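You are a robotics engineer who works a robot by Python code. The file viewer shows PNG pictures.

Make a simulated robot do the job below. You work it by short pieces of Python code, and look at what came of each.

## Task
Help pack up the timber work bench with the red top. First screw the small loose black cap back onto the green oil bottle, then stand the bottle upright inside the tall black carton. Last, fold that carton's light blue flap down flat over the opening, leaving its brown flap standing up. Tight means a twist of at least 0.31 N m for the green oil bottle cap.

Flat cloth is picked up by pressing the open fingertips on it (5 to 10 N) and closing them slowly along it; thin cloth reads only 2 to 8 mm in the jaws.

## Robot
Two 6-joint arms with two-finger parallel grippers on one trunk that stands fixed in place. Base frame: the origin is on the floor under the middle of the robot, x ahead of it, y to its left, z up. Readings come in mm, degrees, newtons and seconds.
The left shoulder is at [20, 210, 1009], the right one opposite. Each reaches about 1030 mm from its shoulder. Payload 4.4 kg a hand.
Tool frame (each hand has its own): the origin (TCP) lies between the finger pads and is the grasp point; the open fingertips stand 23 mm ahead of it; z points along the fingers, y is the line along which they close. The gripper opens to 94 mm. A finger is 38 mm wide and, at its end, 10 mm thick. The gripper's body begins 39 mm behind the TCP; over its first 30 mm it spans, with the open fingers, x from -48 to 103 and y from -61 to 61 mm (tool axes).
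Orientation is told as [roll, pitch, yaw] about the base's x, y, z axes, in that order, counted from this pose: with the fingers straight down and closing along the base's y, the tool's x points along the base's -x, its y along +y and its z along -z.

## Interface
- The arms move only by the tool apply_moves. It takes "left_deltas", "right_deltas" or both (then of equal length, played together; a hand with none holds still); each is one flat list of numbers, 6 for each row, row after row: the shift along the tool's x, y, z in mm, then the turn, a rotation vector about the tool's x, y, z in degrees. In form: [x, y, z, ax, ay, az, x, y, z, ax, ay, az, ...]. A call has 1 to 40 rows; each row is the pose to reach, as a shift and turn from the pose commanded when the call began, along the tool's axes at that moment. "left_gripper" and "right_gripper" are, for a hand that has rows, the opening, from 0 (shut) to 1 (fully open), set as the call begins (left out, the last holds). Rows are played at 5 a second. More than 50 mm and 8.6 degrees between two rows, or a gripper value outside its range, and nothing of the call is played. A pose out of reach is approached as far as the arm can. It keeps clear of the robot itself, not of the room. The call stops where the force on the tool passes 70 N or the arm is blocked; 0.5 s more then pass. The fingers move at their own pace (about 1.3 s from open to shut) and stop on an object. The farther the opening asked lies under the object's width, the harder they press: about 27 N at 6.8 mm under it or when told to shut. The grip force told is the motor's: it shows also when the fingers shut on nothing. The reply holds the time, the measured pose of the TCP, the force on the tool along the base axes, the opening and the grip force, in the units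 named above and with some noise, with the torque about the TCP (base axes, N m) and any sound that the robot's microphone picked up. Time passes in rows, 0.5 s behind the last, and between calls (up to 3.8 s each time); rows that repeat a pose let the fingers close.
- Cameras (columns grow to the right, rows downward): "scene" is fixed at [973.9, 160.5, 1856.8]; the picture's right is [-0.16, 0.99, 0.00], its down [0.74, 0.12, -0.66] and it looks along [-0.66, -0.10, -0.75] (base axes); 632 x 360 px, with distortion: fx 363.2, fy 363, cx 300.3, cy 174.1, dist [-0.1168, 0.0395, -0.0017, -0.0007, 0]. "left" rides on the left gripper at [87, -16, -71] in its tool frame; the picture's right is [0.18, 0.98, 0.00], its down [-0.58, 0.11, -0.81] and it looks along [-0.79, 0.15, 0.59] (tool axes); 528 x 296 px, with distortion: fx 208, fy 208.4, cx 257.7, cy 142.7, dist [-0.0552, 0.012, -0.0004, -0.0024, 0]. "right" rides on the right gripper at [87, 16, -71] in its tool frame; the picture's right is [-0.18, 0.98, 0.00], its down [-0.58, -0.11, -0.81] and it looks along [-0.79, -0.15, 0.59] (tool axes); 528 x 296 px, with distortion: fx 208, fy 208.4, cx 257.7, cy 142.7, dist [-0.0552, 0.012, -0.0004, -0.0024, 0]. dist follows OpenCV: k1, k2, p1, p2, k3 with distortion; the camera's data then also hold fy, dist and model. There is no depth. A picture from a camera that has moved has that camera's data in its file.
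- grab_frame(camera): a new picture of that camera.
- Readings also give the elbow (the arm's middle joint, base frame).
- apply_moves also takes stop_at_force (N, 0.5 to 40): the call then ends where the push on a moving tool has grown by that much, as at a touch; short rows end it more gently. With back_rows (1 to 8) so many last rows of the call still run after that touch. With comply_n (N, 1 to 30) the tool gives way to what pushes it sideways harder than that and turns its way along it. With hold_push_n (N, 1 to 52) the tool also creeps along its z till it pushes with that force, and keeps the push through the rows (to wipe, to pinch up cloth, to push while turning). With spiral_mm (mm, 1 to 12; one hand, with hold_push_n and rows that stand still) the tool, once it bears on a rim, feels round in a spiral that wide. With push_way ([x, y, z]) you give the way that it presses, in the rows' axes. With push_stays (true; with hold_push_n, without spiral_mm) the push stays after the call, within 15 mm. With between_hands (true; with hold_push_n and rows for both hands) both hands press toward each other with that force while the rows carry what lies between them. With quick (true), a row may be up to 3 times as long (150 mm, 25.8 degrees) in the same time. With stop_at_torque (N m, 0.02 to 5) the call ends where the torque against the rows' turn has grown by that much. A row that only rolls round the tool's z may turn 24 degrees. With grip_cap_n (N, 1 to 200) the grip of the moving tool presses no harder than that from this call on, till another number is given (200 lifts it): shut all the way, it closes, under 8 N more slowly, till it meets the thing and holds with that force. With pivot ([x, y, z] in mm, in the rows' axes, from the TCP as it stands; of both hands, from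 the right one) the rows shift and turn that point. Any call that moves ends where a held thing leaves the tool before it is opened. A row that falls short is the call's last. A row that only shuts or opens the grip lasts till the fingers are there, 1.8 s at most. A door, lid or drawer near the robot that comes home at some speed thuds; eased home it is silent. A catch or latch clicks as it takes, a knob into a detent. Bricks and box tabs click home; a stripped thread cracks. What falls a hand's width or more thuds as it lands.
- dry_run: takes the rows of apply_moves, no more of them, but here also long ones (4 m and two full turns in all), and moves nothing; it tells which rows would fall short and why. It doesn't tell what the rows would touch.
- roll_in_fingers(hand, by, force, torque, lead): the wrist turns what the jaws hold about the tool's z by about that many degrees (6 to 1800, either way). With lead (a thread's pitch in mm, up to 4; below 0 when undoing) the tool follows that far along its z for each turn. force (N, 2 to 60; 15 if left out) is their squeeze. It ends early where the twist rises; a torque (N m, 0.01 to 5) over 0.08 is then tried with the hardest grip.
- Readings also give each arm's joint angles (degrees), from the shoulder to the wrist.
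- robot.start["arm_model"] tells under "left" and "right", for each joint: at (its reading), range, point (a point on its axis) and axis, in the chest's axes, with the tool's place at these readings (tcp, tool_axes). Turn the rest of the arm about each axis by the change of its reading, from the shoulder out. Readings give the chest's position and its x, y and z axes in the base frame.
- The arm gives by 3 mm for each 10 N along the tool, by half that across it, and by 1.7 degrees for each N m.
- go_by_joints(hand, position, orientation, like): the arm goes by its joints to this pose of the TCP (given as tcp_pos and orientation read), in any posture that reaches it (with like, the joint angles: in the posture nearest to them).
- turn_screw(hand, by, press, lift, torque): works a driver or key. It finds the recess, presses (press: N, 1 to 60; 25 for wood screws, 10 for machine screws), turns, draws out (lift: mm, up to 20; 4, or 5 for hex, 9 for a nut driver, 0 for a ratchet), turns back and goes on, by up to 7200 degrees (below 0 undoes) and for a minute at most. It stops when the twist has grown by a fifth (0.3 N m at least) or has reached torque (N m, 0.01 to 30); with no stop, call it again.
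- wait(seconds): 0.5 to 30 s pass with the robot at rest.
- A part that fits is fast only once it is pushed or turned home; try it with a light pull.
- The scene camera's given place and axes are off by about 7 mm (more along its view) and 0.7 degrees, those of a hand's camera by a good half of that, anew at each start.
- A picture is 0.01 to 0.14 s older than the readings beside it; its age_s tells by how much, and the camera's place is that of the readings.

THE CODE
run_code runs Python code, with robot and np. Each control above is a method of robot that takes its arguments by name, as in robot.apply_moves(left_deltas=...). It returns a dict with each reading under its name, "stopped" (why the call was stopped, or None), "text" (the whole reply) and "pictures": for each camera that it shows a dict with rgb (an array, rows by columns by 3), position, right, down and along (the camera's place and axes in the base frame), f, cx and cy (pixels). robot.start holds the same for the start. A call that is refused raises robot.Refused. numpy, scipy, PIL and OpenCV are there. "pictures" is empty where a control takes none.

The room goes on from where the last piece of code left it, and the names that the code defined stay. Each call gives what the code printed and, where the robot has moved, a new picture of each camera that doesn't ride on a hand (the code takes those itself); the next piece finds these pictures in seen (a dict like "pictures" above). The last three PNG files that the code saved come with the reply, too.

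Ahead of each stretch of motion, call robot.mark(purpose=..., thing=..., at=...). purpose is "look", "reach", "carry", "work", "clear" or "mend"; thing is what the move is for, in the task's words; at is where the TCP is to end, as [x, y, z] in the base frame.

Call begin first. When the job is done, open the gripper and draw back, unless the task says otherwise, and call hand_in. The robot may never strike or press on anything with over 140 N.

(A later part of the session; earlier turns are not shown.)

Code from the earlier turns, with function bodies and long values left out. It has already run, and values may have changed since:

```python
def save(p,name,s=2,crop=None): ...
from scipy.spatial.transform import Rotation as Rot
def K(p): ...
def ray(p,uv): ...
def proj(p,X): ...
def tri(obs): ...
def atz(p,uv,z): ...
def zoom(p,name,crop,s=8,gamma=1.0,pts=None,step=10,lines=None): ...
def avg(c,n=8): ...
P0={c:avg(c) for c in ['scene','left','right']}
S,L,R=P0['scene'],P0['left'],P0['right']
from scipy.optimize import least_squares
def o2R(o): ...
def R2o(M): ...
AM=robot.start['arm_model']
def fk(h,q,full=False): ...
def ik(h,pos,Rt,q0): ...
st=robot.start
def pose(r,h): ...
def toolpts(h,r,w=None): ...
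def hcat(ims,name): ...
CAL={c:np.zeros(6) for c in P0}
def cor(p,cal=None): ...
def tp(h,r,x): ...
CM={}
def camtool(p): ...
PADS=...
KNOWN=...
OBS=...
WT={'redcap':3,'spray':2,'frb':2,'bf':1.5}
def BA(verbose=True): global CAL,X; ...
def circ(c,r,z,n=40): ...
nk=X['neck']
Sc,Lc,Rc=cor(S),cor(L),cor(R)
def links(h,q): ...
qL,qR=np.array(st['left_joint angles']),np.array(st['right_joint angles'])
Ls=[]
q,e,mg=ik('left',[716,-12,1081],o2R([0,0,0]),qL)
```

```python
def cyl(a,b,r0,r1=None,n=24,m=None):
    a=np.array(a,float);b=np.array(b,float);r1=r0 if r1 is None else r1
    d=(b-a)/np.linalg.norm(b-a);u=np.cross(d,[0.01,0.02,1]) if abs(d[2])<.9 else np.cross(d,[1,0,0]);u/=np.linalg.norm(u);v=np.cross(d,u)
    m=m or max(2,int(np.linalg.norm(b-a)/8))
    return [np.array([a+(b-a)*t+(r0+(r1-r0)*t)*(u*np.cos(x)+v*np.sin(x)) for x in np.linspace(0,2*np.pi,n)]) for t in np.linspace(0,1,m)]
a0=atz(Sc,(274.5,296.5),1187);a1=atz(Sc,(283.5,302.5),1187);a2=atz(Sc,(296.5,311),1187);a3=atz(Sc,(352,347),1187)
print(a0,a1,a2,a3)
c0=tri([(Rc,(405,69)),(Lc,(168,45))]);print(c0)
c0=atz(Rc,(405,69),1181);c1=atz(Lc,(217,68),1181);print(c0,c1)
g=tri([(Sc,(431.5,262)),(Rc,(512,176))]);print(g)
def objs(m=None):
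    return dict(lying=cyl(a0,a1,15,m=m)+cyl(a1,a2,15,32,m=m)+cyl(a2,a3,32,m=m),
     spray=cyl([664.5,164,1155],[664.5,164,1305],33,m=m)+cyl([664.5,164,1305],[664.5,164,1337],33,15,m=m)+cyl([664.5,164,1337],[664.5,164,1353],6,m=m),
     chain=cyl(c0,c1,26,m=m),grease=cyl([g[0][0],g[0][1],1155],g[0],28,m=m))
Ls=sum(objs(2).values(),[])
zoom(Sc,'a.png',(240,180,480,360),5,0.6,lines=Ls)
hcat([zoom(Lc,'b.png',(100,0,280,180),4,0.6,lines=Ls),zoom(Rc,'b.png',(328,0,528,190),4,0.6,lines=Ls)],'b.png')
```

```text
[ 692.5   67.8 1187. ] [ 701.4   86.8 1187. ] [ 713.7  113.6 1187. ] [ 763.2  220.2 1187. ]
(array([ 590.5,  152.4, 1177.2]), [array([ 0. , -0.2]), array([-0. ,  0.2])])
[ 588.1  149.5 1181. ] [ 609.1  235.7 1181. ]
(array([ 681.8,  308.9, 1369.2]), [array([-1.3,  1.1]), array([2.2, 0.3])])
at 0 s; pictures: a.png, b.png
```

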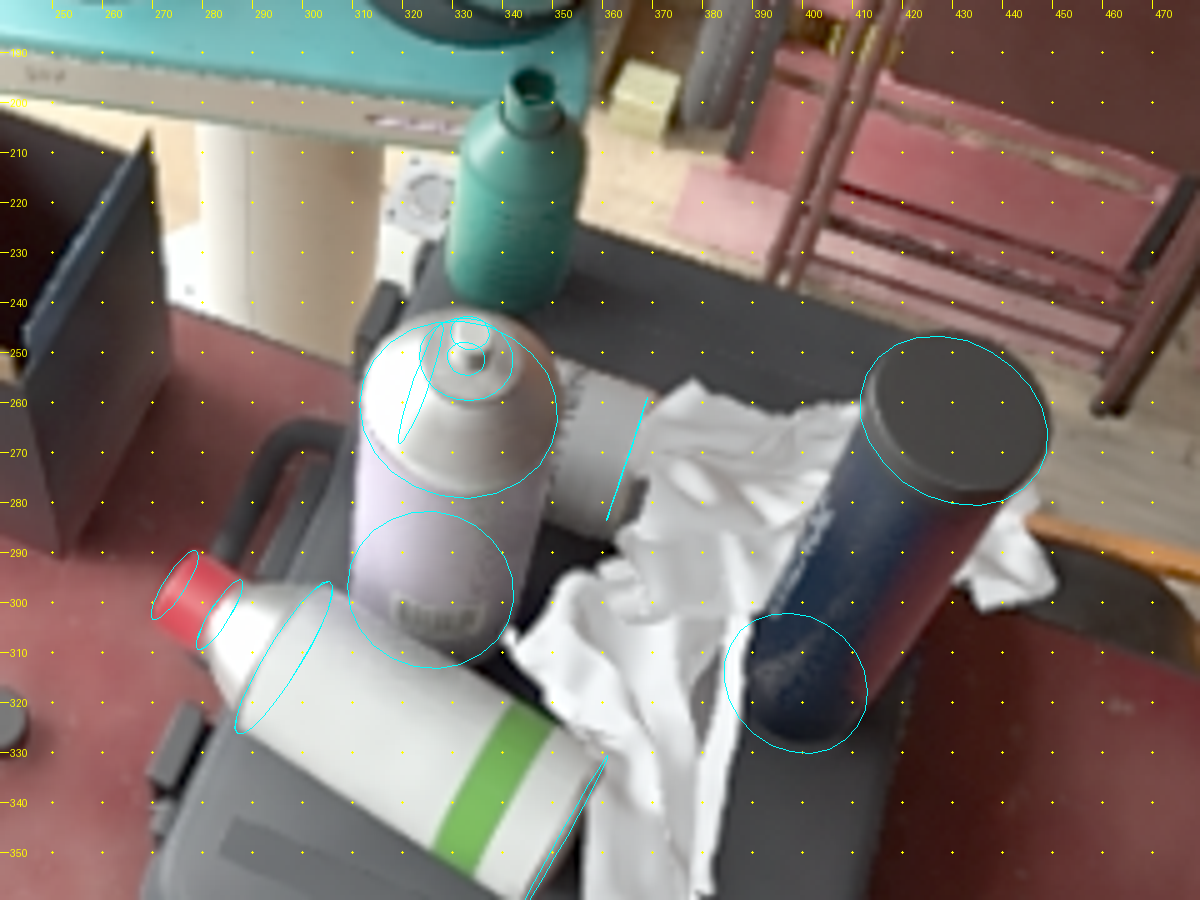

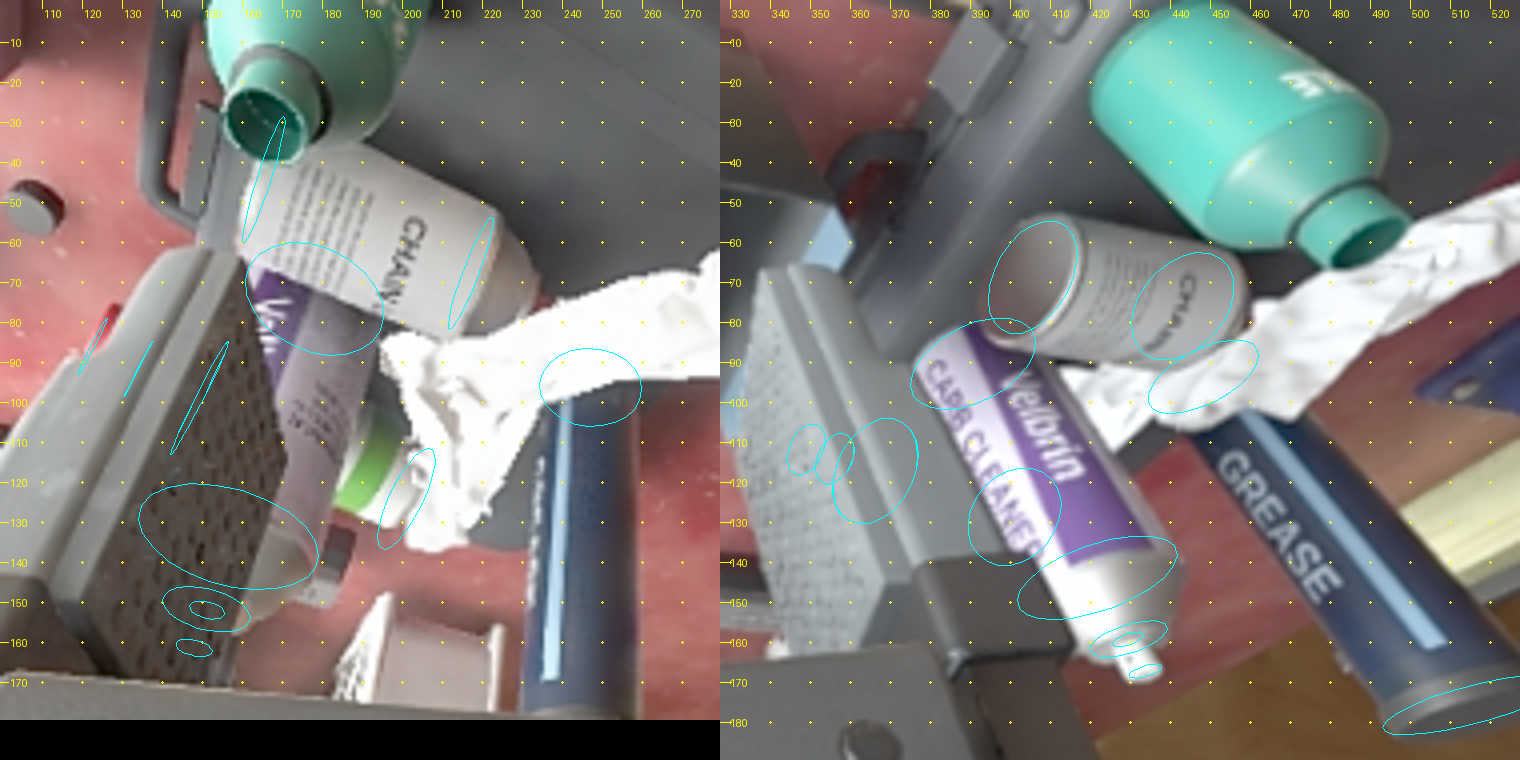

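```python
def wall(a,b,z0,z1,s=5):
    a=np.array(a[:2],float);b=np.array(b[:2],float)
    return np.array([[*(a+(b-a)*t),z] for t in np.linspace(0,1,int(np.linalg.norm(b-a)/s)+2) for z in np.linspace(z0,z1,int((z1-z0)/s)+2)])
OB={k:np.vstack(v) for k,v in objs().items()}
OB['chain']=np.vstack(cyl(c0,c1,29))
cs=[X['nr'],X['fr'],X['fl'],X['nl']]
OB['carton']=np.vstack([wall(cs[i],cs[(i+1)%4],1052,1219) for i in range(4)])
OB['blue']=wall(X['bn'],X['bf'],1219,1245.5,3);OB['brown']=wall(X['brr'],X['brl'],1219,1236,3)
bb=[(708,-94),(793,-119),(769,-203),(684,-178)]
OB['bbox']=np.vstack([wall(bb[i],bb[(i+1)%4],1052,1160 if i else 1143) for i in range(4)])
e1=np.array([.955,-.297]);e2=np.array([.297,.955]);cc=np.array([452,150.])
OB['case']=np.array([[*(cc+e1*a+e2*b),z] for a in range(0,400,8) for b in range(0,260,8) for z in ([1155] if a and b else range(1055,1156,10))]+[[*(cc+e1*a-e2*25),1125] for a in range(60,350,8)])
OB['rag']=np.array([atz(Lc,(u,v),1200) for u,v in [(200,85),(230,80),(250,70),(275,62),(303,60),(305,80),(280,90),(250,90)]])
OB['bottle']=np.vstack(cyl([*nk[:2],1155],[*nk[:2],1241],27.5)+cyl([*nk[:2],1241],[*nk[:2],1267],27.5,13)+cyl([*nk[:2],1267],nk,11))
def sbox(P,lo,hi):
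    lo=np.array(lo,float);hi=np.array(hi,float);d=np.abs(P-(lo+hi)/2)-np.abs(hi-lo)/2
    return np.linalg.norm(np.maximum(d,0),axis=1)+np.minimum(d.max(1),0)
def scyl(P,a,b,r):
    d=b-a;l=np.linalg.norm(d);d=d/l;t=(P-a)@d;rad=np.linalg.norm(P-a-np.outer(t,d),axis=1)
    e=np.stack([rad-r,np.abs(t-l/2)-l/2],1);return np.linalg.norm(np.maximum(e,0),axis=1)+np.minimum(e.max(1),0)
FR=40
def parts(h,q,w):
    pos,Rt=fk(h,q);k=links(h,q);s=1 if h=='right' else -1
    T=lambda P:(P-pos)@Rt
    ax=(k['wr']-k['fe']);ax/=np.linalg.norm(ax)
    return {'f+':lambda P:sbox(T(P),[-19,w/2,-39],[19,w/2+13,23]),'f-':lambda P:sbox(T(P),[-19,-w/2-13,-39],[19,-w/2,23]),
     'body':lambda P:sbox(T(P),[-32,-max(55,w/2+14),-95],[32,max(55,w/2+14),-39]),'box':lambda P:sbox(T(P),[-48,-20,-90],[-20,20,-45]),
     'cam':lambda P:sbox(T(P),[40,16*s-20,-105],[106,16*s+20,-53]),
     'flange':lambda P:scyl(P,pos-Rt[:,2]*95,k['wr'],43),'wrist':lambda P:scyl(P,k['fe']-30*ax,k['wr']+45*ax,44),
     'fore':lambda P:scyl(P,k['f0']-(k['fe']-k['f0'])*.5,k['fe'],FR),'upper':lambda P:scyl(P,k['sh'],k['el'],60)}
def clear(h,q,w,n=5,skip=(),ob=None):
    out=[]
    for pn,f in parts(h,q,w).items():
        for on,P in (ob or OB).items():
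            if on not in skip: out.append((round(float(f(P).min())),pn,on))
    return sorted(out)[:n]
def RY(yaw,tilt=0): return o2R([0,0,yaw])@Rot.from_euler('y',tilt,degrees=True).as_matrix()
for yaw in (55,65,76):
  for tilt in (0,5,8,12):
    M=RY(yaw,tilt);tip=np.array([716,-12,1056+19*np.sin(np.radians(tilt))*.5]);p=tip-23*M[:,2]
    q,e,mg=ik('right',p,M,qR);print(yaw,tilt,q,clear('right',q,45,6))
def RH(az,down=0,up=True):
    z=np.array([np.cos(np.radians(az))*np.cos(np.radians(down)),np.sin(np.radians(az))*np.cos(np.radians(down)),-np.sin(np.radians(down))])
    y=np.cross(z,[0,0,1.]);y/=np.linalg.norm(y)
    if not up:y=-y
    return np.array([np.cross(y,z),y,z]).T
for az in (0,-20,-40,-60,-80):
  for up,dn in ((True,0),(False,0),(False,20)):
    M=RH(az,dn,up)
    for q0 in ([-20,10,0,120,-60,-50,0],[-20,10,0,120,60,50,0],[-20,10,0,120,-100,50,0],[-20,10,0,120,60,-50,0]):
        q,e,mg=ik('left',[506,179,1218],M,q0);q[4:]=(q[4:]+180)%360-180
        if q0[4]==-60 or np.abs(q-ql).max()>5: print(az,up,dn,q,e,clear('left',q,76,2,skip=['bottle']))
        if q0[4]==-60: ql=q
```

```text
55 0 [-26.4  49.7   0.   66.5 -18.6  73.8 -21.8] [(-8, 'fore', 'blue'), (1, 'box', 'case'), (4, 'body', 'case'), (4, 'fore', 'brown'), (7, 'cam', 'carton'), (15, 'wrist', 'lying')]
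55 5 [-26.9  52.1   0.   62.6 -20.3  80.  -21.4] [(-7, 'fore', 'blue'), (-4, 'box', 'case'), (-1, 'body', 'case'), (7, 'fore', 'brown'), (9, 'wrist', 'lying'), (10, 'cam', 'carton')]
55 8 [-27.2  53.6   0.   60.2 -21.3  83.8 -21.4] [(-7, 'fore', 'blue'), (-6, 'box', 'case'), (-3, 'body', 'case'), (5, 'wrist', 'lying'), (7, 'body', 'lying'), (9, 'fore', 'brown')]
55 12 [-27.5  55.7   0.   56.8 -22.6  88.8 -21.5] [(-9, 'fore', 'blue'), (-8, 'box', 'case'), (-7, 'body', 'case'), (-4, 'wrist', 'lying'), (7, 'body', 'lying'), (9, 'fore', 'lying')]
65 0 [-26.4  49.7   0.   66.5 -18.6  73.8 -31.8] [(-8, 'fore', 'blue'), (1, 'box', 'case'), (4, 'fore', 'brown'), (12, 'body', 'case'), (15, 'wrist', 'lying'), (17, 'fore', 'carton')]
65 5 [-27.   51.8   0.   63.5 -21.1  79.2 -30.9] [(-8, 'fore', 'blue'), (-4, 'box', 'case'), (7, 'body', 'case'), (7, 'fore', 'brown'), (7, 'wrist', 'lying'), (17, 'fore', 'carton')]
65 8 [-27.4  53.1   0.   61.6 -22.5  82.5 -30.6] [(-8, 'fore', 'blue'), (-6, 'box', 'case'), (3, 'body', 'case'), (4, 'wrist', 'lying'), (10, 'fore', 'brown'), (14, 'fore', 'lying')]
65 12 [-27.9  54.9   0.   59.  -24.4  86.8 -30.3] [(-9, 'fore', 'blue'), (-8, 'box', 'case'), (-4, 'wrist', 'lying'), (-1, 'body', 'case'), (7, 'fore', 'lying'), (8, 'body', 'lying')]
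76 0 [-26.4  49.7   0.   66.5 -18.6  73.8 -42.8] [(-8, 'fore', 'blue'), (2, 'box', 'case'), (4, 'fore', 'brown'), (8, 'cam', 'bbox'), (15, 'wrist', 'lying'), (16, 'body', 'case')]
76 5 [-27.2  51.4   0.   64.5 -21.9  78.1 -41.4] [(-8, 'fore', 'blue'), (-3, 'box', 'case'), (8, 'cam', 'bbox'), (8, 'fore', 'brown'), (8, 'wrist', 'lying'), (10, 'body', 'case')]
76 8 [-27.7  52.5   0.   63.2 -23.7  80.7 -40.7] [(-8, 'fore', 'blue'), (-6, 'box', 'case'), (4, 'wrist', 'lying'), (6, 'body', 'case'), (8, 'cam', 'bbox'), (12, 'fore', 'brown')]
76 12 [-28.2  53.9   0.   61.5 -26.2  84.2 -40. ] [(-9, 'fore', 'blue'), (-8, 'box', 'case'), (-2, 'wrist', 'lying'), (2, 'body', 'case'), (6, 'flange', 'lying'), (7, 'cam', 'bbox')]
0 True 0 [  -5.5    3.3    0.   142.4 -173.3   55.9  -23.8] 0.0 [(15, 'box', 'case'), (31, 'body', 'case')]
0 True 0 [-28.2   4.1   0.  134.4  35.6 -54.3 137.3] 0.0 [(15, 'box', 'case'), (31, 'body', 'case')]
0 False 0 [-28.2   4.1   0.  134.4  35.6 -54.3 -42.7] 0.0 [(-1, 'cam', 'case'), (31, 'body', 'case')]
0 False 0 [  -5.5    3.3    0.   142.4 -173.3   56.   156.2] 0.0 [(-1, 'cam', 'case'), (31, 'body', 'case')]
0 False 20 [-24.6   0.5   0.  122.7  70.9 -31.8 -77.8] 0.0 [(24, 'cam', 'case'), (37, 'f+', 'case')]
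0 False 20 [ -10.7   -1.     0.   139.6 -148.    33.1  137. ] 0.0 [(24, 'cam', 'case'), (37, 'f+', 'case')]
-20 True 0 [-20.4   0.9   0.  139.3   2.2 -43.5 159.7] 0.0 [(15, 'box', 'case'), (31, 'body', 'case')]
-20 True 0 [  2.8   1.5   0.  133.5 147.1  42.6   3.8] 0.0 [(15, 'box', 'case'), (31, 'body', 'case')]
-20 True 0 [  2.8   1.5   0.  133.5 147.1  42.6   3.8] 0.0 [(15, 'box', 'case'), (31, 'body', 'case')]
-20 True 0 [  2.8   1.5   0.  133.5 147.1  42.6   3.8] 0.0 [(15, 'box', 'case'), (31, 'body', 'case')]
-20 False 0 [-20.4   0.9   0.  139.3   2.2 -43.5 -20.3] 0.0 [(10, 'cam', 'case'), (31, 'body', 'case')]
-20 False 20 [-19.6  -1.9   0.  123.9  48.6  -9.4 -65.7] 0.0 [(34, 'cam', 'case'), (37, 'f+', 'case')]
-20 False 20 [  -3.9   -1.9    0.   123.7  129.9    9.4 -154.7] 0.0 [(34, 'cam', 'case'), (38, 'f+', 'case')]
-40 True 0 [  -7.4    1.4    0.   141.5  -43.1  -47.1 -170.6] 0.0 [(15, 'box', 'case'), (18, 'f-', 'chain')]
-40 True 0 [  5.    3.1   0.  123.2 110.   45.3  35.3] 0.0 [(15, 'box', 'case'), (18, 'f-', 'chain')]
-40 True 0 [  5.    3.1   0.  123.2 110.   45.3  35.3] 0.0 [(15, 'box', 'case'), (18, 'f-', 'chain')]
-40 True 0 [  5.    3.1   0.  123.2 110.   45.3  35.3] 0.0 [(15, 'box', 'case'), (18, 'f-', 'chain')]
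-40 False 0 [ -7.4   1.4   0.  141.5 -43.1 -47.1   9.4] 0.0 [(5, 'cam', 'case'), (18, 'f+', 'chain')]
-40 False 20 [ -8.6  -2.2   0.  137.3 -62.1 -22.5  29.2] 0.0 [(23, 'f+', 'chain'), (27, 'cam', 'case')]
-40 False 20 [  -7.1   -0.3    0.   116.9   70.3   22.3 -100.6] 0.0 [(23, 'f+', 'chain'), (27, 'cam', 'case')]
-60 True 0 [   4.4    5.3    0.   136.6  -79.3  -59.8 -150.9] 0.0 [(10, 'f-', 'chain'), (15, 'box', 'case')]
-60 True 0 [  5.8   7.3   0.  114.4  87.7  59.4  52.5] 0.0 [(10, 'f-', 'chain'), (15, 'box', 'case')]
-60 True 0 [  5.8   7.3   0.  114.4  87.7  59.4  52.5] 0.0 [(10, 'f-', 'chain'), (15, 'box', 'case')]
-60 True 0 [  5.8   7.3   0.  114.4  87.7  59.4  52.5] 0.0 [(10, 'f-', 'chain'), (15, 'box', 'case')]
-60 False 0 [  4.4   5.3   0.  136.6 -79.3 -59.8  29.1] 0.0 [(-3, 'cam', 'case'), (10, 'f+', 'chain')]
-60 False 0 [   5.8    7.4    0.   114.4   87.7   59.4 -127.5] 0.0 [(-4, 'cam', 'case'), (9, 'f+', 'chain')]
-60 False 20 [   4.1    2.     0.   131.2 -102.3  -44.1   50.5] 0.0 [(13, 'cam', 'case'), (13, 'f+', 'chain')]
-60 False 20 [  -2.8    3.9    0.   110.4   61.3   45.3 -101.3] 0.0 [(13, 'cam', 'case'), (13, 'f+', 'chain')]
-80 True 0 [   9.9   11.3    0.   127.2 -102.8  -74.9 -140.3] 0.0 [(8, 'f-', 'chain'), (13, 'wrist', 'rag')]
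-80 True 0 [  5.6  13.2   0.  105.3  74.6  76.5  60.6] 0.0 [(7, 'f-', 'chain'), (15, 'box', 'case')]
-80 True 0 [  5.6  13.2   0.  105.3  74.6  76.5  60.6] 0.0 [(7, 'f-', 'chain'), (15, 'box', 'case')]
-80 True 0 [  5.6  13.2   0.  105.3  74.6  76.5  60.6] 0.0 [(7, 'f-', 'chain'), (15, 'box', 'case')]
-80 False 0 [   9.9   11.3    0.   127.2 -102.8  -74.9   39.7] 0.0 [(-15, 'cam', 'case'), (8, 'f+', 'chain')]
-80 False 0 [   5.6   13.2    0.   105.3   74.6   76.5 -119.4] 0.0 [(-14, 'cam', 'case'), (7, 'f+', 'chain')]
-80 False 20 [   8.6    8.1    0.   121.5 -121.   -63.6   54.6] 0.0 [(-7, 'cam', 'case'), (8, 'f+', 'chain')]
-80 False 20 [  -1.     9.8    0.   102.4   55.    66.2 -104.1] 0.0 [(-7, 'cam', 'case'), (8, 'f+', 'chain')]
at 0 s; pictures: none, as the robot has not moved
```

```python
print('latch near', tri([(Sc,(317,236)),(Rc,(391,4))]),tri([(Sc,(311,247)),(Rc,(379.5,20))]))
print('handle far bend',tri([(Sc,(281,300)),(Lc,(138,46))]))
print('handle near bend',tri([(Sc,(297,267)),(Rc,(361,37))]))
e1=np.array([.954,-.298]);e2=np.array([.298,.954]);cc=np.array([452,163.])
def cs3(a,b,z): return [*(cc+e1*a+e2*b),z]
Ls=[np.array([cs3(0,0,z),cs3(380,0,z),cs3(380,245,z),cs3(0,245,z),cs3(0,0,z)]) for z in (1140,)]+[np.array([cs3(130,-38,1105),cs3(250,-38,1105)])]
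Ls=[np.vstack([np.linspace(l[i],l[i+1],10) for i in range(len(l)-1)]) for l in Ls]
zoom(Sc,'a.png',(200,180,480,360),5,0.5,lines=Ls)
hcat([zoom(Lc,'b.png',(90,0,330,160),3.5,0.6,lines=Ls),zoom(Rc,'b.png',(308,0,488,160),3.5,0.6,lines=Ls)],'b.png')
```

```text
latch near (array([ 498.6,  121.7, 1106.6]), [array([-2.2,  1.1]), array([ 3.8, -1.6])]) (array([ 527.9,  112.1, 1103. ]), [array([-2.1,  0.9]), array([ 3.1, -1.2])])
handle far bend (array([ 660.9,   71. , 1096.4]), [array([-0., -0.]), array([0.1, 0. ])])
handle near bend (array([ 571.8,   90.4, 1084. ]), [array([-0.3,  0.1]), array([ 0.3, -0.1])])
at 0 s; pictures: a.png, b.png
```

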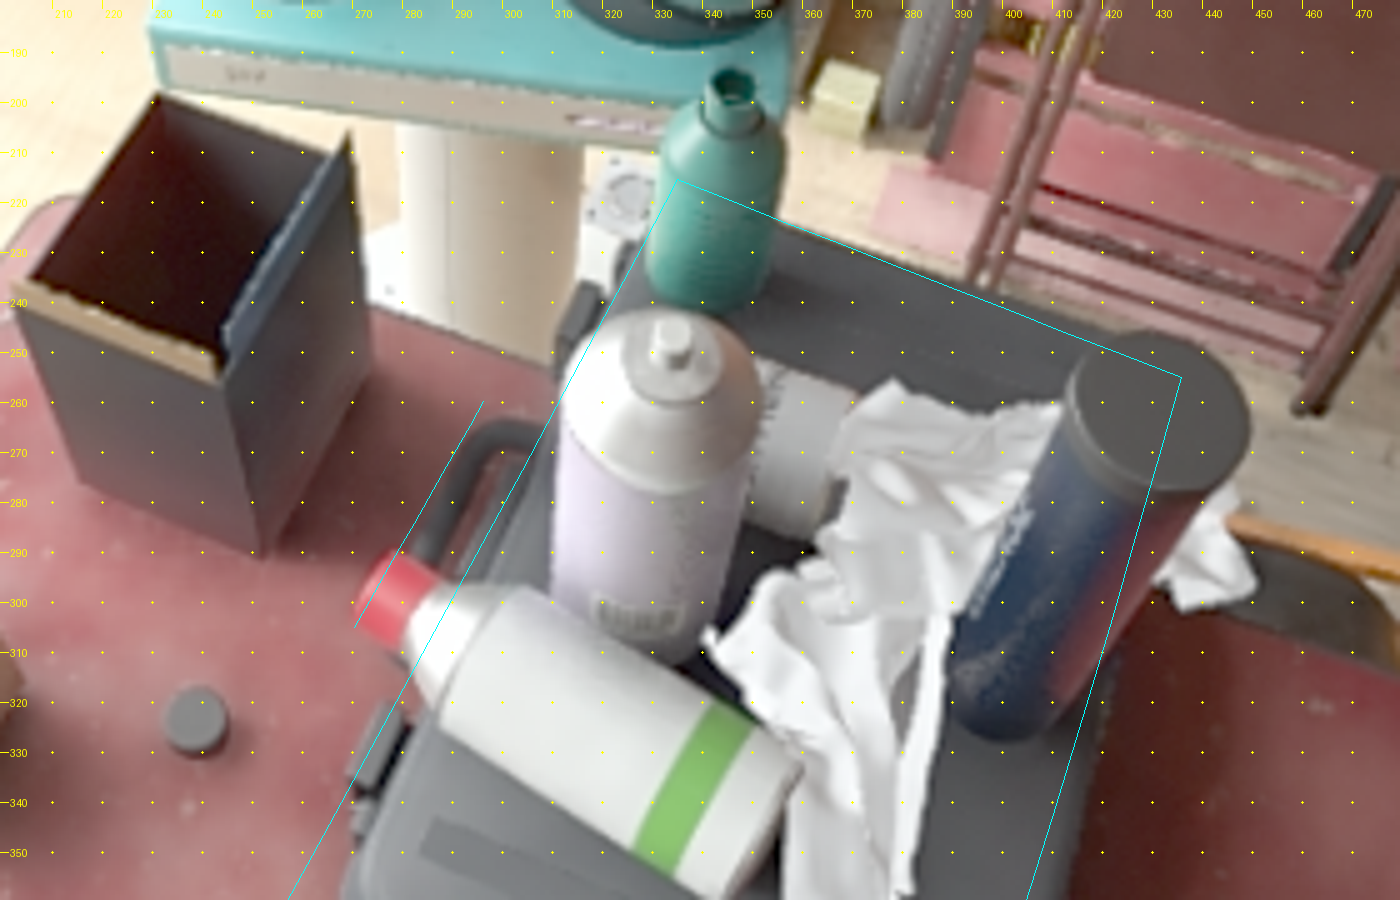

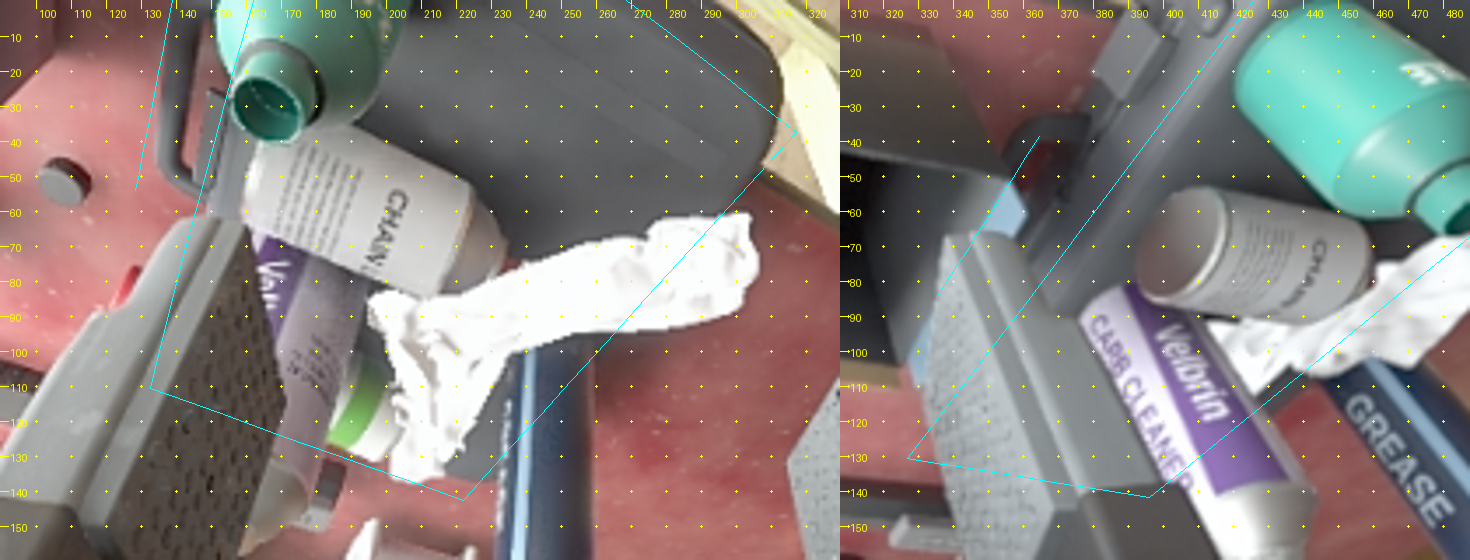

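```python
e1=np.array([.972,-.236]);e2=np.array([.236,.972]);cc=np.array([452,153.])
OB['case']=np.array([cs3(a,b,z) for a in range(0,360,8) for b in range(0,270,8) for z in ([1155] if a and b else range(1055,1156,10))]+[cs3(a,-42,1098) for a in range(120,250,8)]+[cs3(a,-14,1120) for a in range(40,330,8)])
res=[]
for nm,h,q0 in (('Rn','right',[-26,50,0,66,-18,74,0]),('Rf','right',[-16,50,0,58,160,-78,0]),('Ln','left',[-28,51,0,64,-18,75,0]),('Lf','left',[-18,51,0,58,160,-78,0])):
  out=[]
  for yaw in range(-180,180,15):
    for tilt in (-20,-10,0,10,20):
      M=RY(yaw,tilt);tip=np.array([716,-12,max(1057,1054+19*abs(np.sin(np.radians(tilt))))]);p=tip-23*M[:,2]
      qq=list(q0);qq[6]=((33 if q0[4]<100 else -158)-yaw+180)%360-180
      q,e,mg=ik(h,p,M,qq);c=clear(h,q,45,4);out.append((c[0][0],yaw,tilt,q,mg,c))
  out.sort(key=lambda t:-t[0]);print(nm)
  for o in out[:5]:print(o)
  for o in [o for o in out if o[2]==0][:5]:print(o)
```

```text
Rn
(4, -30, 20, array([-22.4,  57.9,   0. ,  45.8,  -2.1,  96. ,  55.6]), 19.0, [(4, 'fore', 'brown'), (11, 'fore', 'blue'), (12, 'body', 'bbox'), (21, 'cam', 'lying')])
(4, 150, -20, array([ -22.4,   57.9,    0. ,   45.8,   -2.1,   96. , -124.4]), 19.0, [(4, 'fore', 'brown'), (11, 'fore', 'blue'), (12, 'body', 'bbox'), (18, 'cam', 'bbox')])
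(2, -45, 20, array([-21.8,  54.9,   0. ,  50.9,   0.1,  89.2,  69.3]), 25.8, [(2, 'body', 'bbox'), (4, 'cam', 'lying'), (11, 'fore', 'brown'), (21, 'fore', 'blue')])
(1, -75, 20, array([-21.5,  49. ,   0. ,  62.1,   1.3,  73.9,  97. ]), 41.1, [(1, 'box', 'bbox'), (5, 'cam', 'lying'), (5, 'flange', 'bbox'), (7, 'body', 'bbox')])
(0, -45, 10, array([-24.1,  52.1,   0. ,  58.9,  -8.9,  81. ,  72.7]), 34.0, [(0, 'cam', 'lying'), (1, 'fore', 'blue'), (6, 'fore', 'brown'), (9, 'body', 'bbox')])
(-8, -180, 0, array([ -26.4,   49.7,    0. ,   66.4,  -18.6,   74. , -146.8]), 25.2, [(-8, 'fore', 'blue'), (4, 'fore', 'brown'), (16, 'wrist', 'lying'), (17, 'fore', 'carton')])
(-8, -165, 0, array([ -26.4,   49.7,    0. ,   66.4,  -18.6,   74. , -161.8]), 10.2, [(-8, 'fore', 'blue'), (4, 'fore', 'brown'), (16, 'wrist', 'lying'), (17, 'fore', 'carton')])
(-8, -150, 0, array([ -26.4,   49.7,    0. ,   66.4,  -18.6,   74. , -176.8]), -4.8, [(-8, 'fore', 'blue'), (4, 'fore', 'brown'), (16, 'body', 'lying'), (16, 'wrist', 'lying')])
(-8, -135, 0, array([-26.4,  49.7,   0. ,  66.4, -18.6,  74. , 168.2]), 3.8, [(-8, 'fore', 'blue'), (4, 'fore', 'brown'), (6, 'cam', 'case'), (14, 'body', 'lying')])
(-8, -120, 0, array([-26.4,  49.7,   0. ,  66.4, -18.6,  74. , 153.2]), 18.8, [(-8, 'fore', 'blue'), (-3, 'cam', 'case'), (4, 'fore', 'brown'), (16, 'wrist', 'lying')])
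Rf
(16, -180, 0, array([-16.1,  50.5,   0. ,  57.9, 160.3, -78.1,  21.3]), 3.7, [(16, 'fore', 'brown'), (20, 'body', 'lying'), (24, 'body', 'case'), (26, 'body', 'bbox')])
(16, -165, 0, array([-16.1,  50.5,   0. ,  57.9, 160.3, -78.1,   6.3]), 3.7, [(16, 'fore', 'brown'), (21, 'body', 'bbox'), (21, 'body', 'case'), (21, 'body', 'lying')])
(16, -150, 0, array([-16.1,  50.5,   0. ,  57.9, 160.3, -78.1,  -8.7]), 3.7, [(16, 'fore', 'brown'), (17, 'body', 'lying'), (19, 'body', 'bbox'), (23, 'body', 'case')])
(16, -30, 0, array([ -16.1,   50.5,    0. ,   57.9,  160.3,  -78.1, -128.6]), 3.7, [(16, 'fore', 'brown'), (17, 'body', 'lying'), (19, 'body', 'bbox'), (20, 'cam', 'lying')])
(16, -30, 10, array([ -14.1,   53.9,    0. ,   51.6,  167.8,  -86.9, -132.4]), -3.8, [(16, 'body', 'bbox'), (20, 'cam', 'lying'), (20, 'fore', 'brown'), (26, 'body', 'case')])
(16, -180, 0, array([-16.1,  50.5,   0. ,  57.9, 160.3, -78.1,  21.3]), 3.7, [(16, 'fore', 'brown'), (20, 'body', 'lying'), (24, 'body', 'case'), (26, 'body', 'bbox')])
(16, -165, 0, array([-16.1,  50.5,   0. ,  57.9, 160.3, -78.1,   6.3]), 3.7, [(16, 'fore', 'brown'), (21, 'body', 'bbox'), (21, 'body', 'case'), (21, 'body', 'lying')])
(16, -150, 0, array([-16.1,  50.5,   0. ,  57.9, 160.3, -78.1,  -8.7]), 3.7, [(16, 'fore', 'brown'), (17, 'body', 'lying'), (19, 'body', 'bbox'), (23, 'body', 'case')])
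(16, -30, 0, array([ -16.1,   50.5,    0. ,   57.9,  160.3,  -78.1, -128.6]), 3.7, [(16, 'fore', 'brown'), (17, 'body', 'lying'), (19, 'body', 'bbox'), (20, 'cam', 'lying')])
(16, 150, 0, array([-16.1,  50.5,   0. ,  57.9, 160.3, -78.1,  51.3]), 3.7, [(16, 'fore', 'brown'), (17, 'body', 'lying'), (20, 'body', 'bbox'), (21, 'cam', 'bbox')])
Ln
(7, 45, 20, array([-23.4,  56.5,   0. ,  48.8,   0.5,  89.8,  70.8]), 25.2, [(7, 'fore', 'blue'), (8, 'body', 'case'), (10, 'body', 'lying'), (12, 'box', 'case')])
(4, 60, 20, array([-23.1,  53.3,   0. ,  54.7,   1.5,  82. ,  84.5]), 33.0, [(4, 'flange', 'lying'), (7, 'body', 'lying'), (8, 'box', 'case'), (8, 'cam', 'bbox')])
(-2, 45, 10, array([-25.7,  53.7,   0. ,  56.8,  -8.6,  81.7,  74.1]), 33.3, [(-2, 'fore', 'blue'), (5, 'fore', 'brown'), (11, 'body', 'lying'), (16, 'cam', 'bbox')])
(-2, 60, 10, array([-25.6,  52.2,   0. ,  59.6,  -8.2,  77.9,  88.9]), 37.1, [(-2, 'cam', 'bbox'), (-2, 'fore', 'blue'), (5, 'fore', 'brown'), (8, 'body', 'lying')])
(-3, -150, -10, array([ -26. ,   55.1,    0. ,   54.4,   -9.5,   85.1, -120.5]), 29.9, [(-3, 'cam', 'case'), (-3, 'fore', 'blue'), (4, 'fore', 'brown'), (15, 'body', 'case')])
(-5, -180, 0, array([ -27.9,   51.4,    0. ,   64.2,  -18.3,   74.9, -145.6]), 26.4, [(-5, 'fore', 'brown'), (3, 'fore', 'blue'), (8, 'wrist', 'brown'), (11, 'fore', 'carton')])
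(-5, -165, 0, array([ -27.9,   51.4,    0. ,   64.2,  -18.3,   74.9, -130.6]), 40.1, [(-5, 'fore', 'brown'), (3, 'fore', 'blue'), (8, 'wrist', 'brown'), (11, 'fore', 'carton')])
(-5, -150, 0, array([ -27.9,   51.4,    0. ,   64.2,  -18.3,   74.9, -115.6]), 40.1, [(-5, 'fore', 'brown'), (1, 'cam', 'case'), (3, 'fore', 'blue'), (8, 'wrist', 'brown')])
(-5, -60, 0, array([-27.9,  51.4,   0. ,  64.2, -18.3,  74.9, -25.6]), 40.1, [(-5, 'fore', 'brown'), (3, 'fore', 'blue'), (7, 'cam', 'lying'), (8, 'wrist', 'brown')])
(-5, -45, 0, array([-27.9,  51.4,   0. ,  64.2, -18.3,  74.9, -10.6]), 40.1, [(-5, 'fore', 'brown'), (3, 'fore', 'blue'), (8, 'wrist', 'brown'), (11, 'fore', 'carton')])
Lf
(6, 45, -10, array([-20.4,  50.7,   0. ,  58.9, 151.1, -75.1, 252.9]), -80.9, [(6, 'body', 'carton'), (10, 'cam', 'carton'), (10, 'fore', 'bottle'), (11, 'wrist', 'brown')])
(5, -120, 20, array([-23.4,  52.4,   0. ,  56.6, 141. , -79.8,  91.8]), 23.0, [(5, 'body', 'bbox'), (6, 'wrist', 'brown'), (7, 'body', 'carton'), (7, 'flange', 'bbox')])
(4, -150, 10, array([-20. ,  49.5,   0. ,  61.3, 152. , -71.6,  58. ]), 12.0, [(4, 'wrist', 'brown'), (8, 'fore', 'bottle'), (10, 'cam', 'case'), (10, 'wrist', 'carton')])
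(2, -135, 10, array([-20.4,  50.7,   0. ,  58.9, 151.1, -75.1,  72.9]), 12.9, [(2, 'cam', 'case'), (6, 'body', 'carton'), (10, 'fore', 'bottle'), (11, 'wrist', 'brown')])
(2, -120, 10, array([-20.6,  52.1,   0. ,  56.2, 150.8, -78.9,  87.3]), 13.2, [(2, 'cam', 'case'), (9, 'cam', 'lying'), (9, 'fore', 'bottle'), (12, 'body', 'carton')])
(-12, -180, 0, array([-17.8,  52.2,   0. ,  55.8, 160.6, -79.1,  22.7]), 3.4, [(-12, 'fore', 'bottle'), (-1, 'fore', 'spray'), (17, 'wrist', 'lying'), (20, 'body', 'lying')])
(-12, -165, 0, array([-17.8,  52.2,   0. ,  55.8, 160.6, -79.1,  37.7]), 3.4, [(-12, 'fore', 'bottle'), (-1, 'fore', 'spray'), (17, 'wrist', 'lying'), (21, 'body', 'case')])
(-12, -150, 0, array([-17.8,  52.2,   0. ,  55.8, 160.6, -79.1,  52.7]), 3.4, [(-12, 'fore', 'bottle'), (-1, 'fore', 'spray'), (2, 'cam', 'case'), (16, 'body', 'lying')])
(-12, -135, 0, array([-17.8,  52.2,   0. ,  55.8, 160.6, -79.1,  67.7]), 3.4, [(-12, 'fore', 'bottle'), (-6, 'cam', 'case'), (-1, 'fore', 'spray'), (15, 'body', 'lying')])
(-12, -120, 0, array([-17.8,  52.2,   0. ,  55.8, 160.6, -79.1,  82.7]), 3.4, [(-12, 'fore', 'bottle'), (-9, 'cam', 'case'), (-1, 'fore', 'spray'), (5, 'cam', 'lying')])
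at 0 s; pictures: none, as the robot has not moved
```

```python
from scipy.spatial.transform import Slerp
from scipy.interpolate import BSpline
last=st
def deltas(h,poses,base=None):
    p0,M0=base or pose(last,h);out=[]
    for p,M in poses: out+=list(M0.T@(np.array(p)-p0))+list(np.degrees(Rot.from_matrix(M0.T@M).as_rotvec()))
    return [round(float(v),3) for v in out]
def ease(n): 
    t=np.arange(1,n+1)/n;return .35*t+.65*(3*t*t-2*t**3)
def bez(ctrl,s):
    c=np.array(ctrl,float);k=min(3,len(c)-1);kn=np.r_[[0]*k,np.linspace(0,1,len(c)-k+1),[1]*k]
    return BSpline(kn,c,k)(s)
def path(h,ctrl,M1,n,rs=(0,1),base=None):
    p0,M0=base or pose(last,h);u=np.linspace(0,1,400);c=bez([p0]+list(ctrl),u)
    al=np.r_[0,np.cumsum(np.linalg.norm(np.diff(c,axis=0),axis=1))];al/=max(al[-1],1e-9)
    s=ease(n);ps=bez([p0]+list(ctrl),np.interp(s,al,u));sl=Slerp([0,1],Rot.from_matrix([M0,M1]))
    return [(p,sl(np.clip((t-rs[0])/(rs[1]-rs[0]),0,1)).as_matrix()) for p,t in zip(ps,s)]
def check(h,poses,w,skip=(),every=1,q=None,pr=True):
    q=np.array(last[h+'_joint angles']) if q is None else q;pp,MM=pose(last,h);qs=[]
    for i,(p,M) in enumerate(poses):
        q,e,mg=ik(h,p,M,q);qs.append(q)
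        if pr and (i%every==0 or i==len(poses)-1): print(i,np.round(p),'d',round(np.linalg.norm(p-pp)),round(np.degrees(Rot.from_matrix(MM.T@M).magnitude()),1),q[[0,1,3,4,5,6]].round(),e,mg,clear(h,q,w,2,skip))
        pp,MM=p,M
    return qs
def show(r,hs=('left','right')):
    print('t',r['clock'],'stopped',r['stopped'])
    for h in hs: print(h,r[h+'_tcp_pos'],r[h+'_orientation'],'F',r[h+'_wrist_force'],'T',r[h+'_torque'],'w',r[h+'_gripper_width'],r[h+'_gripper_force'],r[h+'_joint angles'])
    ex={k:v for k,v in r.items() if k not in st and k!='pictures'}
    if ex:print(ex)
def move(left=None,right=None,lg=None,rg=None,**kw):
    global last
    a={}
    if left:a['left_deltas']=deltas('left',left)
    if right:a['right_deltas']=deltas('right',right)
    if lg is not None:a['left_gripper']=lg
    if rg is not None:a['right_gripper']=rg
    last=robot.apply_moves(**a,**kw);show(last);return last
ML=RH(-42,0,True);gL=np.array([506,179,1217.])-5*ML[:,2];preL=gL-75*ML[:,2]+[0,0,30]
qpre,e,mg=ik('left',preL,ML,[5,3,0,123,110,45,35]);print(qpre,e,mg)
qg,e,mg=ik('left',gL,ML,qpre);print(qg,{k:v.round() for k,v in links('left',qg).items()})
n=26
pl=[fk('left',qL+(qpre-qL)*s) for s in ease(n)];pl=[(p,Rot.from_matrix(M).as_matrix()) for p,M in pl]
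check('left',pl,94,every=2)
pr=path('right',[[580,-70,1420],[722,-15,1370],[720,-14,1225]],RY(-25,0),n,rs=(0,.8))
check('right',pr,50,every=2)
print(robot.dry_run(left_deltas=deltas('left',pl),right_deltas=deltas('right',pr))['text'])
for yaw in (0,90,180): print(ik('right',[506,179,1297],RY(yaw),[-50,30,0,70,-15,95,60-yaw]))
```

```text
[ 11.2  -6.9   0.  124.4  95.8  49.9  49.9] 0.0 22.6
[  5.7   3.    0.  122.8 106.7  46.9  37.8] {'sh': array([  20.,  210., 1009.]), 'el': array([  85.,  375., 1443.]), 'f0': array([ 205.,  374., 1405.]), 'fe': array([ 408.,  342., 1260.]), 'wr': array([ 371.,  301., 1217.]), 'fl': array([ 423.,  254., 1217.]), 'tcp': array([ 502.,  183., 1217.])}
0 [ 461.  260. 1430.] d 8 1.7 [-27.   8.  72. -17. 108.  30.] 0.0 6.8 [(127, 'f-', 'bottle'), (173, 'f+', 'bottle')]
2 [ 461.  254. 1410.] d 11 3.0 [-26.   8.  74. -12. 105.  31.] 0.0 9.6 [(111, 'f-', 'bottle'), (151, 'f+', 'bottle')]
4 [ 458.  245. 1385.] d 14 4.2 [-23.   7.  78.  -4. 102.  32.] 0.0 13.5 [(90, 'f-', 'bottle'), (124, 'f+', 'bottle')]
6 [ 453.  233. 1359.] d 15 5.3 [-20.   5.  82.   5.  97.  34.] 0.0 18.3 [(70, 'f-', 'bottle'), (98, 'f+', 'bottle')]
8 [ 446.  219. 1335.] d 14 6.3 [-16.   4.  87.  16.  91.  36.] 0.0 23.6 [(54, 'f-', 'bottle'), (80, 'f+', 'bottle')]
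10 [ 438.  206. 1315.] d 12 7.1 [-12.   2.  92.  27.  86.  38.] 0.0 29.4 [(43, 'f-', 'bottle'), (65, 'f+', 'bottle')]
12 [ 434.  194. 1302.] d 8 7.8 [-8.  1. 98. 38. 80. 40.] 0.0 35.4 [(35, 'f-', 'bottle'), (60, 'body', 'bottle')]
14 [ 432.  188. 1292.] d 5 8.1 [ -4.  -1. 103.  50.  74.  42.] 0.0 41.5 [(25, 'f-', 'bottle'), (53, 'body', 'bottle')]
16 [ 435.  189. 1285.] d 4 8.0 [ -1.  -2. 108.  61.  68.  44.] 0.0 38.7 [(10, 'f-', 'bottle'), (55, 'body', 'bottle')]
18 [ 439.  196. 1277.] d 6 7.6 [  3.  -4. 113.  72.  62.  46.] 0.0 33.9 [(7, 'f-', 'bottle'), (61, 'body', 'bottle')]
20 [ 443.  206. 1268.] d 8 6.8 [  6.  -5. 117.  81.  58.  47.] 0.0 29.6 [(18, 'f-', 'bottle'), (59, 'f+', 'bottle')]
22 [ 446.  218. 1259.] d 8 5.5 [  9.  -6. 121.  88.  54.  49.] 0.0 26.0 [(28, 'f-', 'bottle'), (52, 'f+', 'bottle')]
24 [ 447.  229. 1250.] d 6 3.9 [ 11.  -7. 124.  94.  51.  50.] 0.0 23.5 [(42, 'f-', 'bottle'), (48, 'f+', 'bottle')]
25 [ 447.  233. 1247.] d 5 3.0 [ 11.  -7. 124.  96.  50.  50.] 0.0 22.6 [(47, 'f+', 'bottle'), (47, 'f-', 'bottle')]
0 [ 438. -121. 1446.] d 7 0.6 [-43.  13.  71. -15. 109.  34.] 0.0 5.7 [(209, 'f+', 'carton'), (218, 'f+', 'blue')]
2 [ 456. -114. 1442.] d 11 1.0 [-42.  15.  68. -16. 109.  35.] 0.0 5.8 [(202, 'f+', 'carton'), (207, 'f+', 'blue')]
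4 [ 482. -105. 1437.] d 15 1.4 [-40.  19.  65. -16. 109.  36.] 0.0 5.9 [(193, 'f+', 'blue'), (195, 'f+', 'carton')]
6 [ 512.  -94. 1429.] d 17 1.6 [-39.  23.  60. -16. 109.  37.] 0.0 5.7 [(178, 'f+', 'blue'), (187, 'f+', 'carton')]
8 [ 546.  -81. 1419.] d 19 1.8 [-38.  28.  54. -17. 110.  39.] 0.0 5.1 [(161, 'f+', 'blue'), (168, 'f+', 'brown')]
10 [ 582.  -68. 1406.] d 21 1.9 [-36.  34.  46. -17. 111.  41.] 0.0 3.9 [(142, 'f+', 'blue'), (147, 'f-', 'brown')]
12 [ 618.  -54. 1388.] d 21 2.0 [-35.  40.  37. -18. 113.  43.] 0.0 1.9 [(121, 'f+', 'blue'), (129, 'f-', 'brown')]
14 [ 652.  -41. 1366.] d 21 2.0 [-34.  48.  25. -19. 117.  44.] 0.0 -1.6 [(100, 'f+', 'blue'), (108, 'f+', 'brown')]
16 [ 680.  -30. 1339.] d 20 1.9 [-33.  56.  15. -19. 119.  46.] 2.5 -4.0 [(81, 'f+', 'blue'), (82, 'f-', 'brown')]
18 [ 701.  -22. 1309.] d 18 1.7 [-32.  58.  15. -19. 116.  49.] 2.9 -1.4 [(63, 'f-', 'brown'), (69, 'f-', 'blue')]
20 [ 713.  -17. 1279.] d 16 0.0 [-31.  58.  20. -18. 111.  50.] 0.0 3.6 [(57, 'f-', 'brown'), (64, 'f-', 'carton')]
22 [ 719.  -15. 1252.] d 13 0.0 [-30.  54.  32. -18. 104.  52.] 0.0 11.5 [(50, 'f+', 'lying'), (58, 'f-', 'brown')]
24 [ 720.  -14. 1232.] d 9 0.0 [-30.  52.  39. -18.  99.  53.] 0.0 16.2 [(40, 'f+', 'lying'), (45, 'cam', 'blue')]
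25 [ 720.  -14. 1225.] d 7 0.0 [-30.  52.  41. -18.  97.  54.] 0.0 17.7 [(37, 'f+', 'lying'), (40, 'cam', 'blue')]
right hand would fall short: row 16, 17, 18, 19 (row 16: joint 5 at its end (1 is at the shoulder); short by 21.0 mm and 2.0 degrees; another posture of the arm reaches the last pose)
(array([-52.7,  41. ,   0. ,  60.9, -12. ,  94.1,  53.6]), 0.0, 20.9)
(array([-52.7,  41. ,   0. ,  61. , -12. ,  94.1, -36.4]), 0.0, 20.9)
(array([ -52.7,   41. ,    0. ,   60.9,  -12. ,   94.1, -126.4]), 0.0, 20.9)
at 0 s; pictures: scene
```

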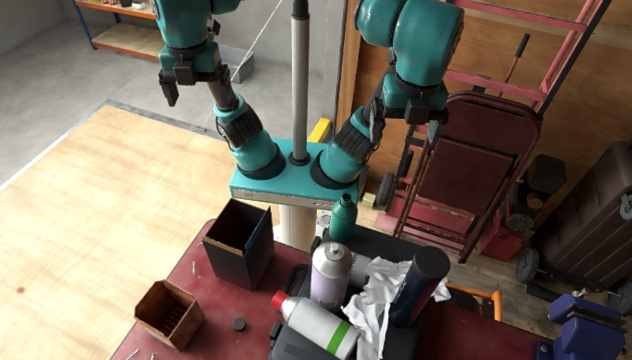

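```python
n=28
preL=gL-80*ML[:,2]+[0,0,25];qpre,e,mg=ik('left',preL,ML,qpre)
pl0=path('left',[[425,255,1330],preL],ML,n)
pl=[(p,Rot.from_matrix(fk('left',qL+(qpre-qL)*s)[1]).as_matrix()) for (p,_),s in zip(pl0,ease(n))];pl[-1]=(preL,ML)
check('left',pl,94,every=2)
pr=path('right',[[540,-80,1350],[640,-40,1310],[718,-15,1285],[720,-14,1205]],RY(-25,0),n,rs=(0,.8))
check('right',pr,50,every=2)
print(robot.dry_run(left_deltas=deltas('left',pl),right_deltas=deltas('right',pr))['text'])
```

```text
0 [ 460.  262. 1435.] d 3 1.5 [-28.   8.  71. -17. 109.  30.] 0.0 6.0 [(132, 'f-', 'bottle'), (178, 'f+', 'bottle')]
2 [ 457.  262. 1426.] d 5 2.7 [-26.   8.  71. -12. 108.  30.] 0.0 6.8 [(127, 'f-', 'bottle'), (169, 'f+', 'bottle')]
4 [ 454.  261. 1415.] d 6 3.7 [-23.   7.  72.  -6. 107.  31.] 0.0 8.0 [(122, 'f-', 'bottle'), (156, 'f+', 'bottle')]
6 [ 450.  260. 1401.] d 7 4.7 [-20.   6.  74.   3. 105.  33.] 0.0 10.0 [(114, 'f-', 'bottle'), (142, 'f+', 'bottle')]
8 [ 446.  258. 1385.] d 8 5.6 [-15.   5.  76.  12. 102.  35.] 0.0 12.9 [(104, 'f-', 'bottle'), (128, 'f+', 'bottle')]
10 [ 443.  256. 1368.] d 9 6.4 [-10.   4.  80.  22.  98.  37.] 0.0 16.9 [(93, 'f-', 'bottle'), (116, 'f+', 'bottle')]
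12 [ 440.  254. 1350.] d 9 7.0 [-5.  2. 85. 33. 93. 40.] 0.0 21.9 [(81, 'f-', 'bottle'), (106, 'f+', 'bottle')]
14 [ 438.  252. 1331.] d 9 7.4 [-0.  0. 92. 43. 87. 42.] 0.0 27.6 [(68, 'f-', 'bottle'), (94, 'f+', 'bottle')]
16 [ 437.  249. 1312.] d 9 7.5 [ 4. -1. 98. 53. 81. 44.] 0.0 34.0 [(57, 'f-', 'bottle'), (84, 'f+', 'bottle')]
18 [ 437.  246. 1295.] d 9 7.4 [  8.  -3. 105.  62.  74.  46.] 0.0 40.6 [(52, 'f-', 'bottle'), (77, 'f+', 'bottle')]
20 [ 438.  243. 1279.] d 8 6.9 [ 10.  -4. 112.  71.  68.  48.] 0.0 35.5 [(51, 'f-', 'bottle'), (70, 'f+', 'bottle')]
22 [ 439.  241. 1265.] d 7 6.1 [ 12.  -5. 117.  80.  62.  49.] 0.0 30.1 [(47, 'f-', 'bottle'), (64, 'f+', 'bottle')]
24 [ 441.  238. 1253.] d 6 5.0 [ 12.  -6. 121.  87.  56.  49.] 0.0 25.9 [(48, 'f-', 'bottle'), (58, 'f+', 'bottle')]
26 [ 442.  236. 1245.] d 4 3.6 [ 12.  -7. 124.  94.  52.  49.] 0.0 22.9 [(50, 'f-', 'bottle'), (53, 'f+', 'bottle')]
27 [ 443.  236. 1242.] d 3 2.8 [ 12.  -7. 125.  96.  51.  49.] 0.0 21.9 [(50, 'f-', 'bottle'), (51, 'f+', 'bottle')]
0 [ 436. -121. 1443.] d 6 0.6 [-43.  12.  72. -15. 109.  34.] 0.0 6.2 [(206, 'f+', 'carton'), (216, 'f+', 'blue')]
2 [ 449. -116. 1431.] d 10 0.9 [-42.  14.  72. -15. 107.  35.] 0.0 7.9 [(193, 'f+', 'carton'), (201, 'f+', 'blue')]
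4 [ 467. -109. 1416.] d 13 1.2 [-41.  15.  72. -16. 105.  37.] 0.0 10.0 [(175, 'f+', 'carton'), (180, 'f+', 'blue')]
6 [ 489. -101. 1399.] d 15 1.5 [-39.  18.  72. -16. 103.  39.] 0.0 12.3 [(157, 'f+', 'carton'), (158, 'f+', 'blue')]
8 [ 514.  -90. 1379.] d 17 1.6 [-38.  20.  71. -16. 100.  41.] 0.0 14.6 [(133, 'f+', 'blue'), (137, 'f+', 'carton')]
10 [ 543.  -79. 1359.] d 19 1.8 [-37.  24.  69. -16.  99.  44.] 0.0 16.4 [(107, 'f+', 'blue'), (115, 'f+', 'brown')]
12 [ 574.  -67. 1340.] d 19 1.8 [-35.  28.  66. -16.  98.  46.] 0.0 17.4 [(81, 'f+', 'blue'), (85, 'f+', 'brown')]
14 [ 607.  -54. 1324.] d 19 1.8 [-34.  33.  60. -17.  98.  48.] 0.0 17.2 [(59, 'f+', 'blue'), (65, 'f-', 'brown')]
16 [ 641.  -41. 1311.] d 19 1.8 [-33.  39.  52. -17. 100.  50.] 0.0 15.4 [(44, 'f+', 'blue'), (53, 'f+', 'brown')]
18 [ 673.  -30. 1298.] d 18 1.7 [-32.  45.  43. -17. 102.  52.] 0.0 12.7 [(43, 'f-', 'brown'), (48, 'f+', 'blue')]
20 [ 698.  -21. 1278.] d 16 1.1 [-31.  50.  36. -18. 104.  53.] 0.0 11.2 [(44, 'f-', 'brown'), (53, 'f-', 'carton')]
22 [ 712.  -17. 1252.] d 14 0.0 [-30.  52.  36. -18. 102.  53.] 0.0 13.5 [(50, 'f+', 'lying'), (52, 'f-', 'carton')]
24 [ 718.  -15. 1229.] d 11 0.0 [-30.  52.  41. -18.  98.  54.] 0.0 17.3 [(39, 'f+', 'lying'), (43, 'cam', 'blue')]
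26 [ 720.  -14. 1211.] d 8 0.0 [-29.  51.  44. -18.  94.  54.] 0.0 20.6 [(30, 'cam', 'blue'), (35, 'f+', 'lying')]
27 [ 720.  -14. 1205.] d 6 0.0 [-29.  51.  46. -18.  93.  54.] 0.0 21.7 [(26, 'cam', 'blue'), (33, 'cam', 'brown')]
every row is in reach
at 0 s; pictures: scene
```

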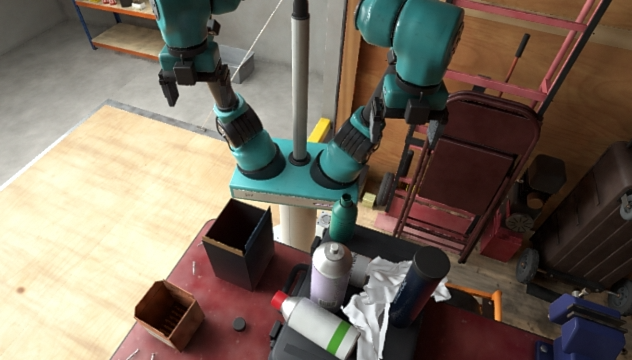

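```python
robot.mark(purpose='reach',thing='small loose black cap',at=[720,-14,1205])
move(left=pl,right=pr,lg=0.85,rg=0.52)
def grab(cs=('scene','left','right'),n=6):
    o={}
    for c in cs: o[c]=avg(c,n);o[c]['cam']=c
    return o
P1=grab();r1=last
for h in ('left','right'):
    p,M=camtool(P1[h]);print(p.round(1),R2o(M).round(1),fk(h,last[h+'_joint angles'])[0].round(1))
zoom(P1['scene'],'a.png',(100,0,500,360),3.5,0.7,step=20)
zoom(P1['left'],'b.png',(0,0,528,296),2.7,0.7,step=20)
zoom(P1['right'],'c.png',(0,0,528,296),2.7,0.7,step=20)
```

```text
t 6.0 stopped None
left [443.6, 236.2, 1241.8] [-90.0, 89.7, 47.7] F [0.0, -0.9, -0.1] T [0.02, -0.01, -0.01] w 80.0 0.0 [12.3, -6.9, 0.0, 125.0, 95.5, 51.1, 49.0]
right [719.9, -16.3, 1204.5] [0.0, 0.0, -24.9] F [-1.1, 0.6, 0.8] T [0.0, 0.03, 0.02] w 48.5 0.0 [-29.0, 50.5, 0.0, 46.4, -17.5, 93.1, 54.4]
{"left joints allow a turn about the tool's z of": [220.0, -120.0], "right joints allow a turn about the tool's z of": [110.0, -220.0]}
[ 442.1  236.6 1239.9] [-106.2   89.6   31.8] [ 443.2  236.2 1242.1]
[ 720.6  -15.4 1204.5] [  0.2   0.1 -24.8] [ 718.9  -15.2 1204.4]
at 6 s; pictures: scene, a.png, b.png, c.png
```

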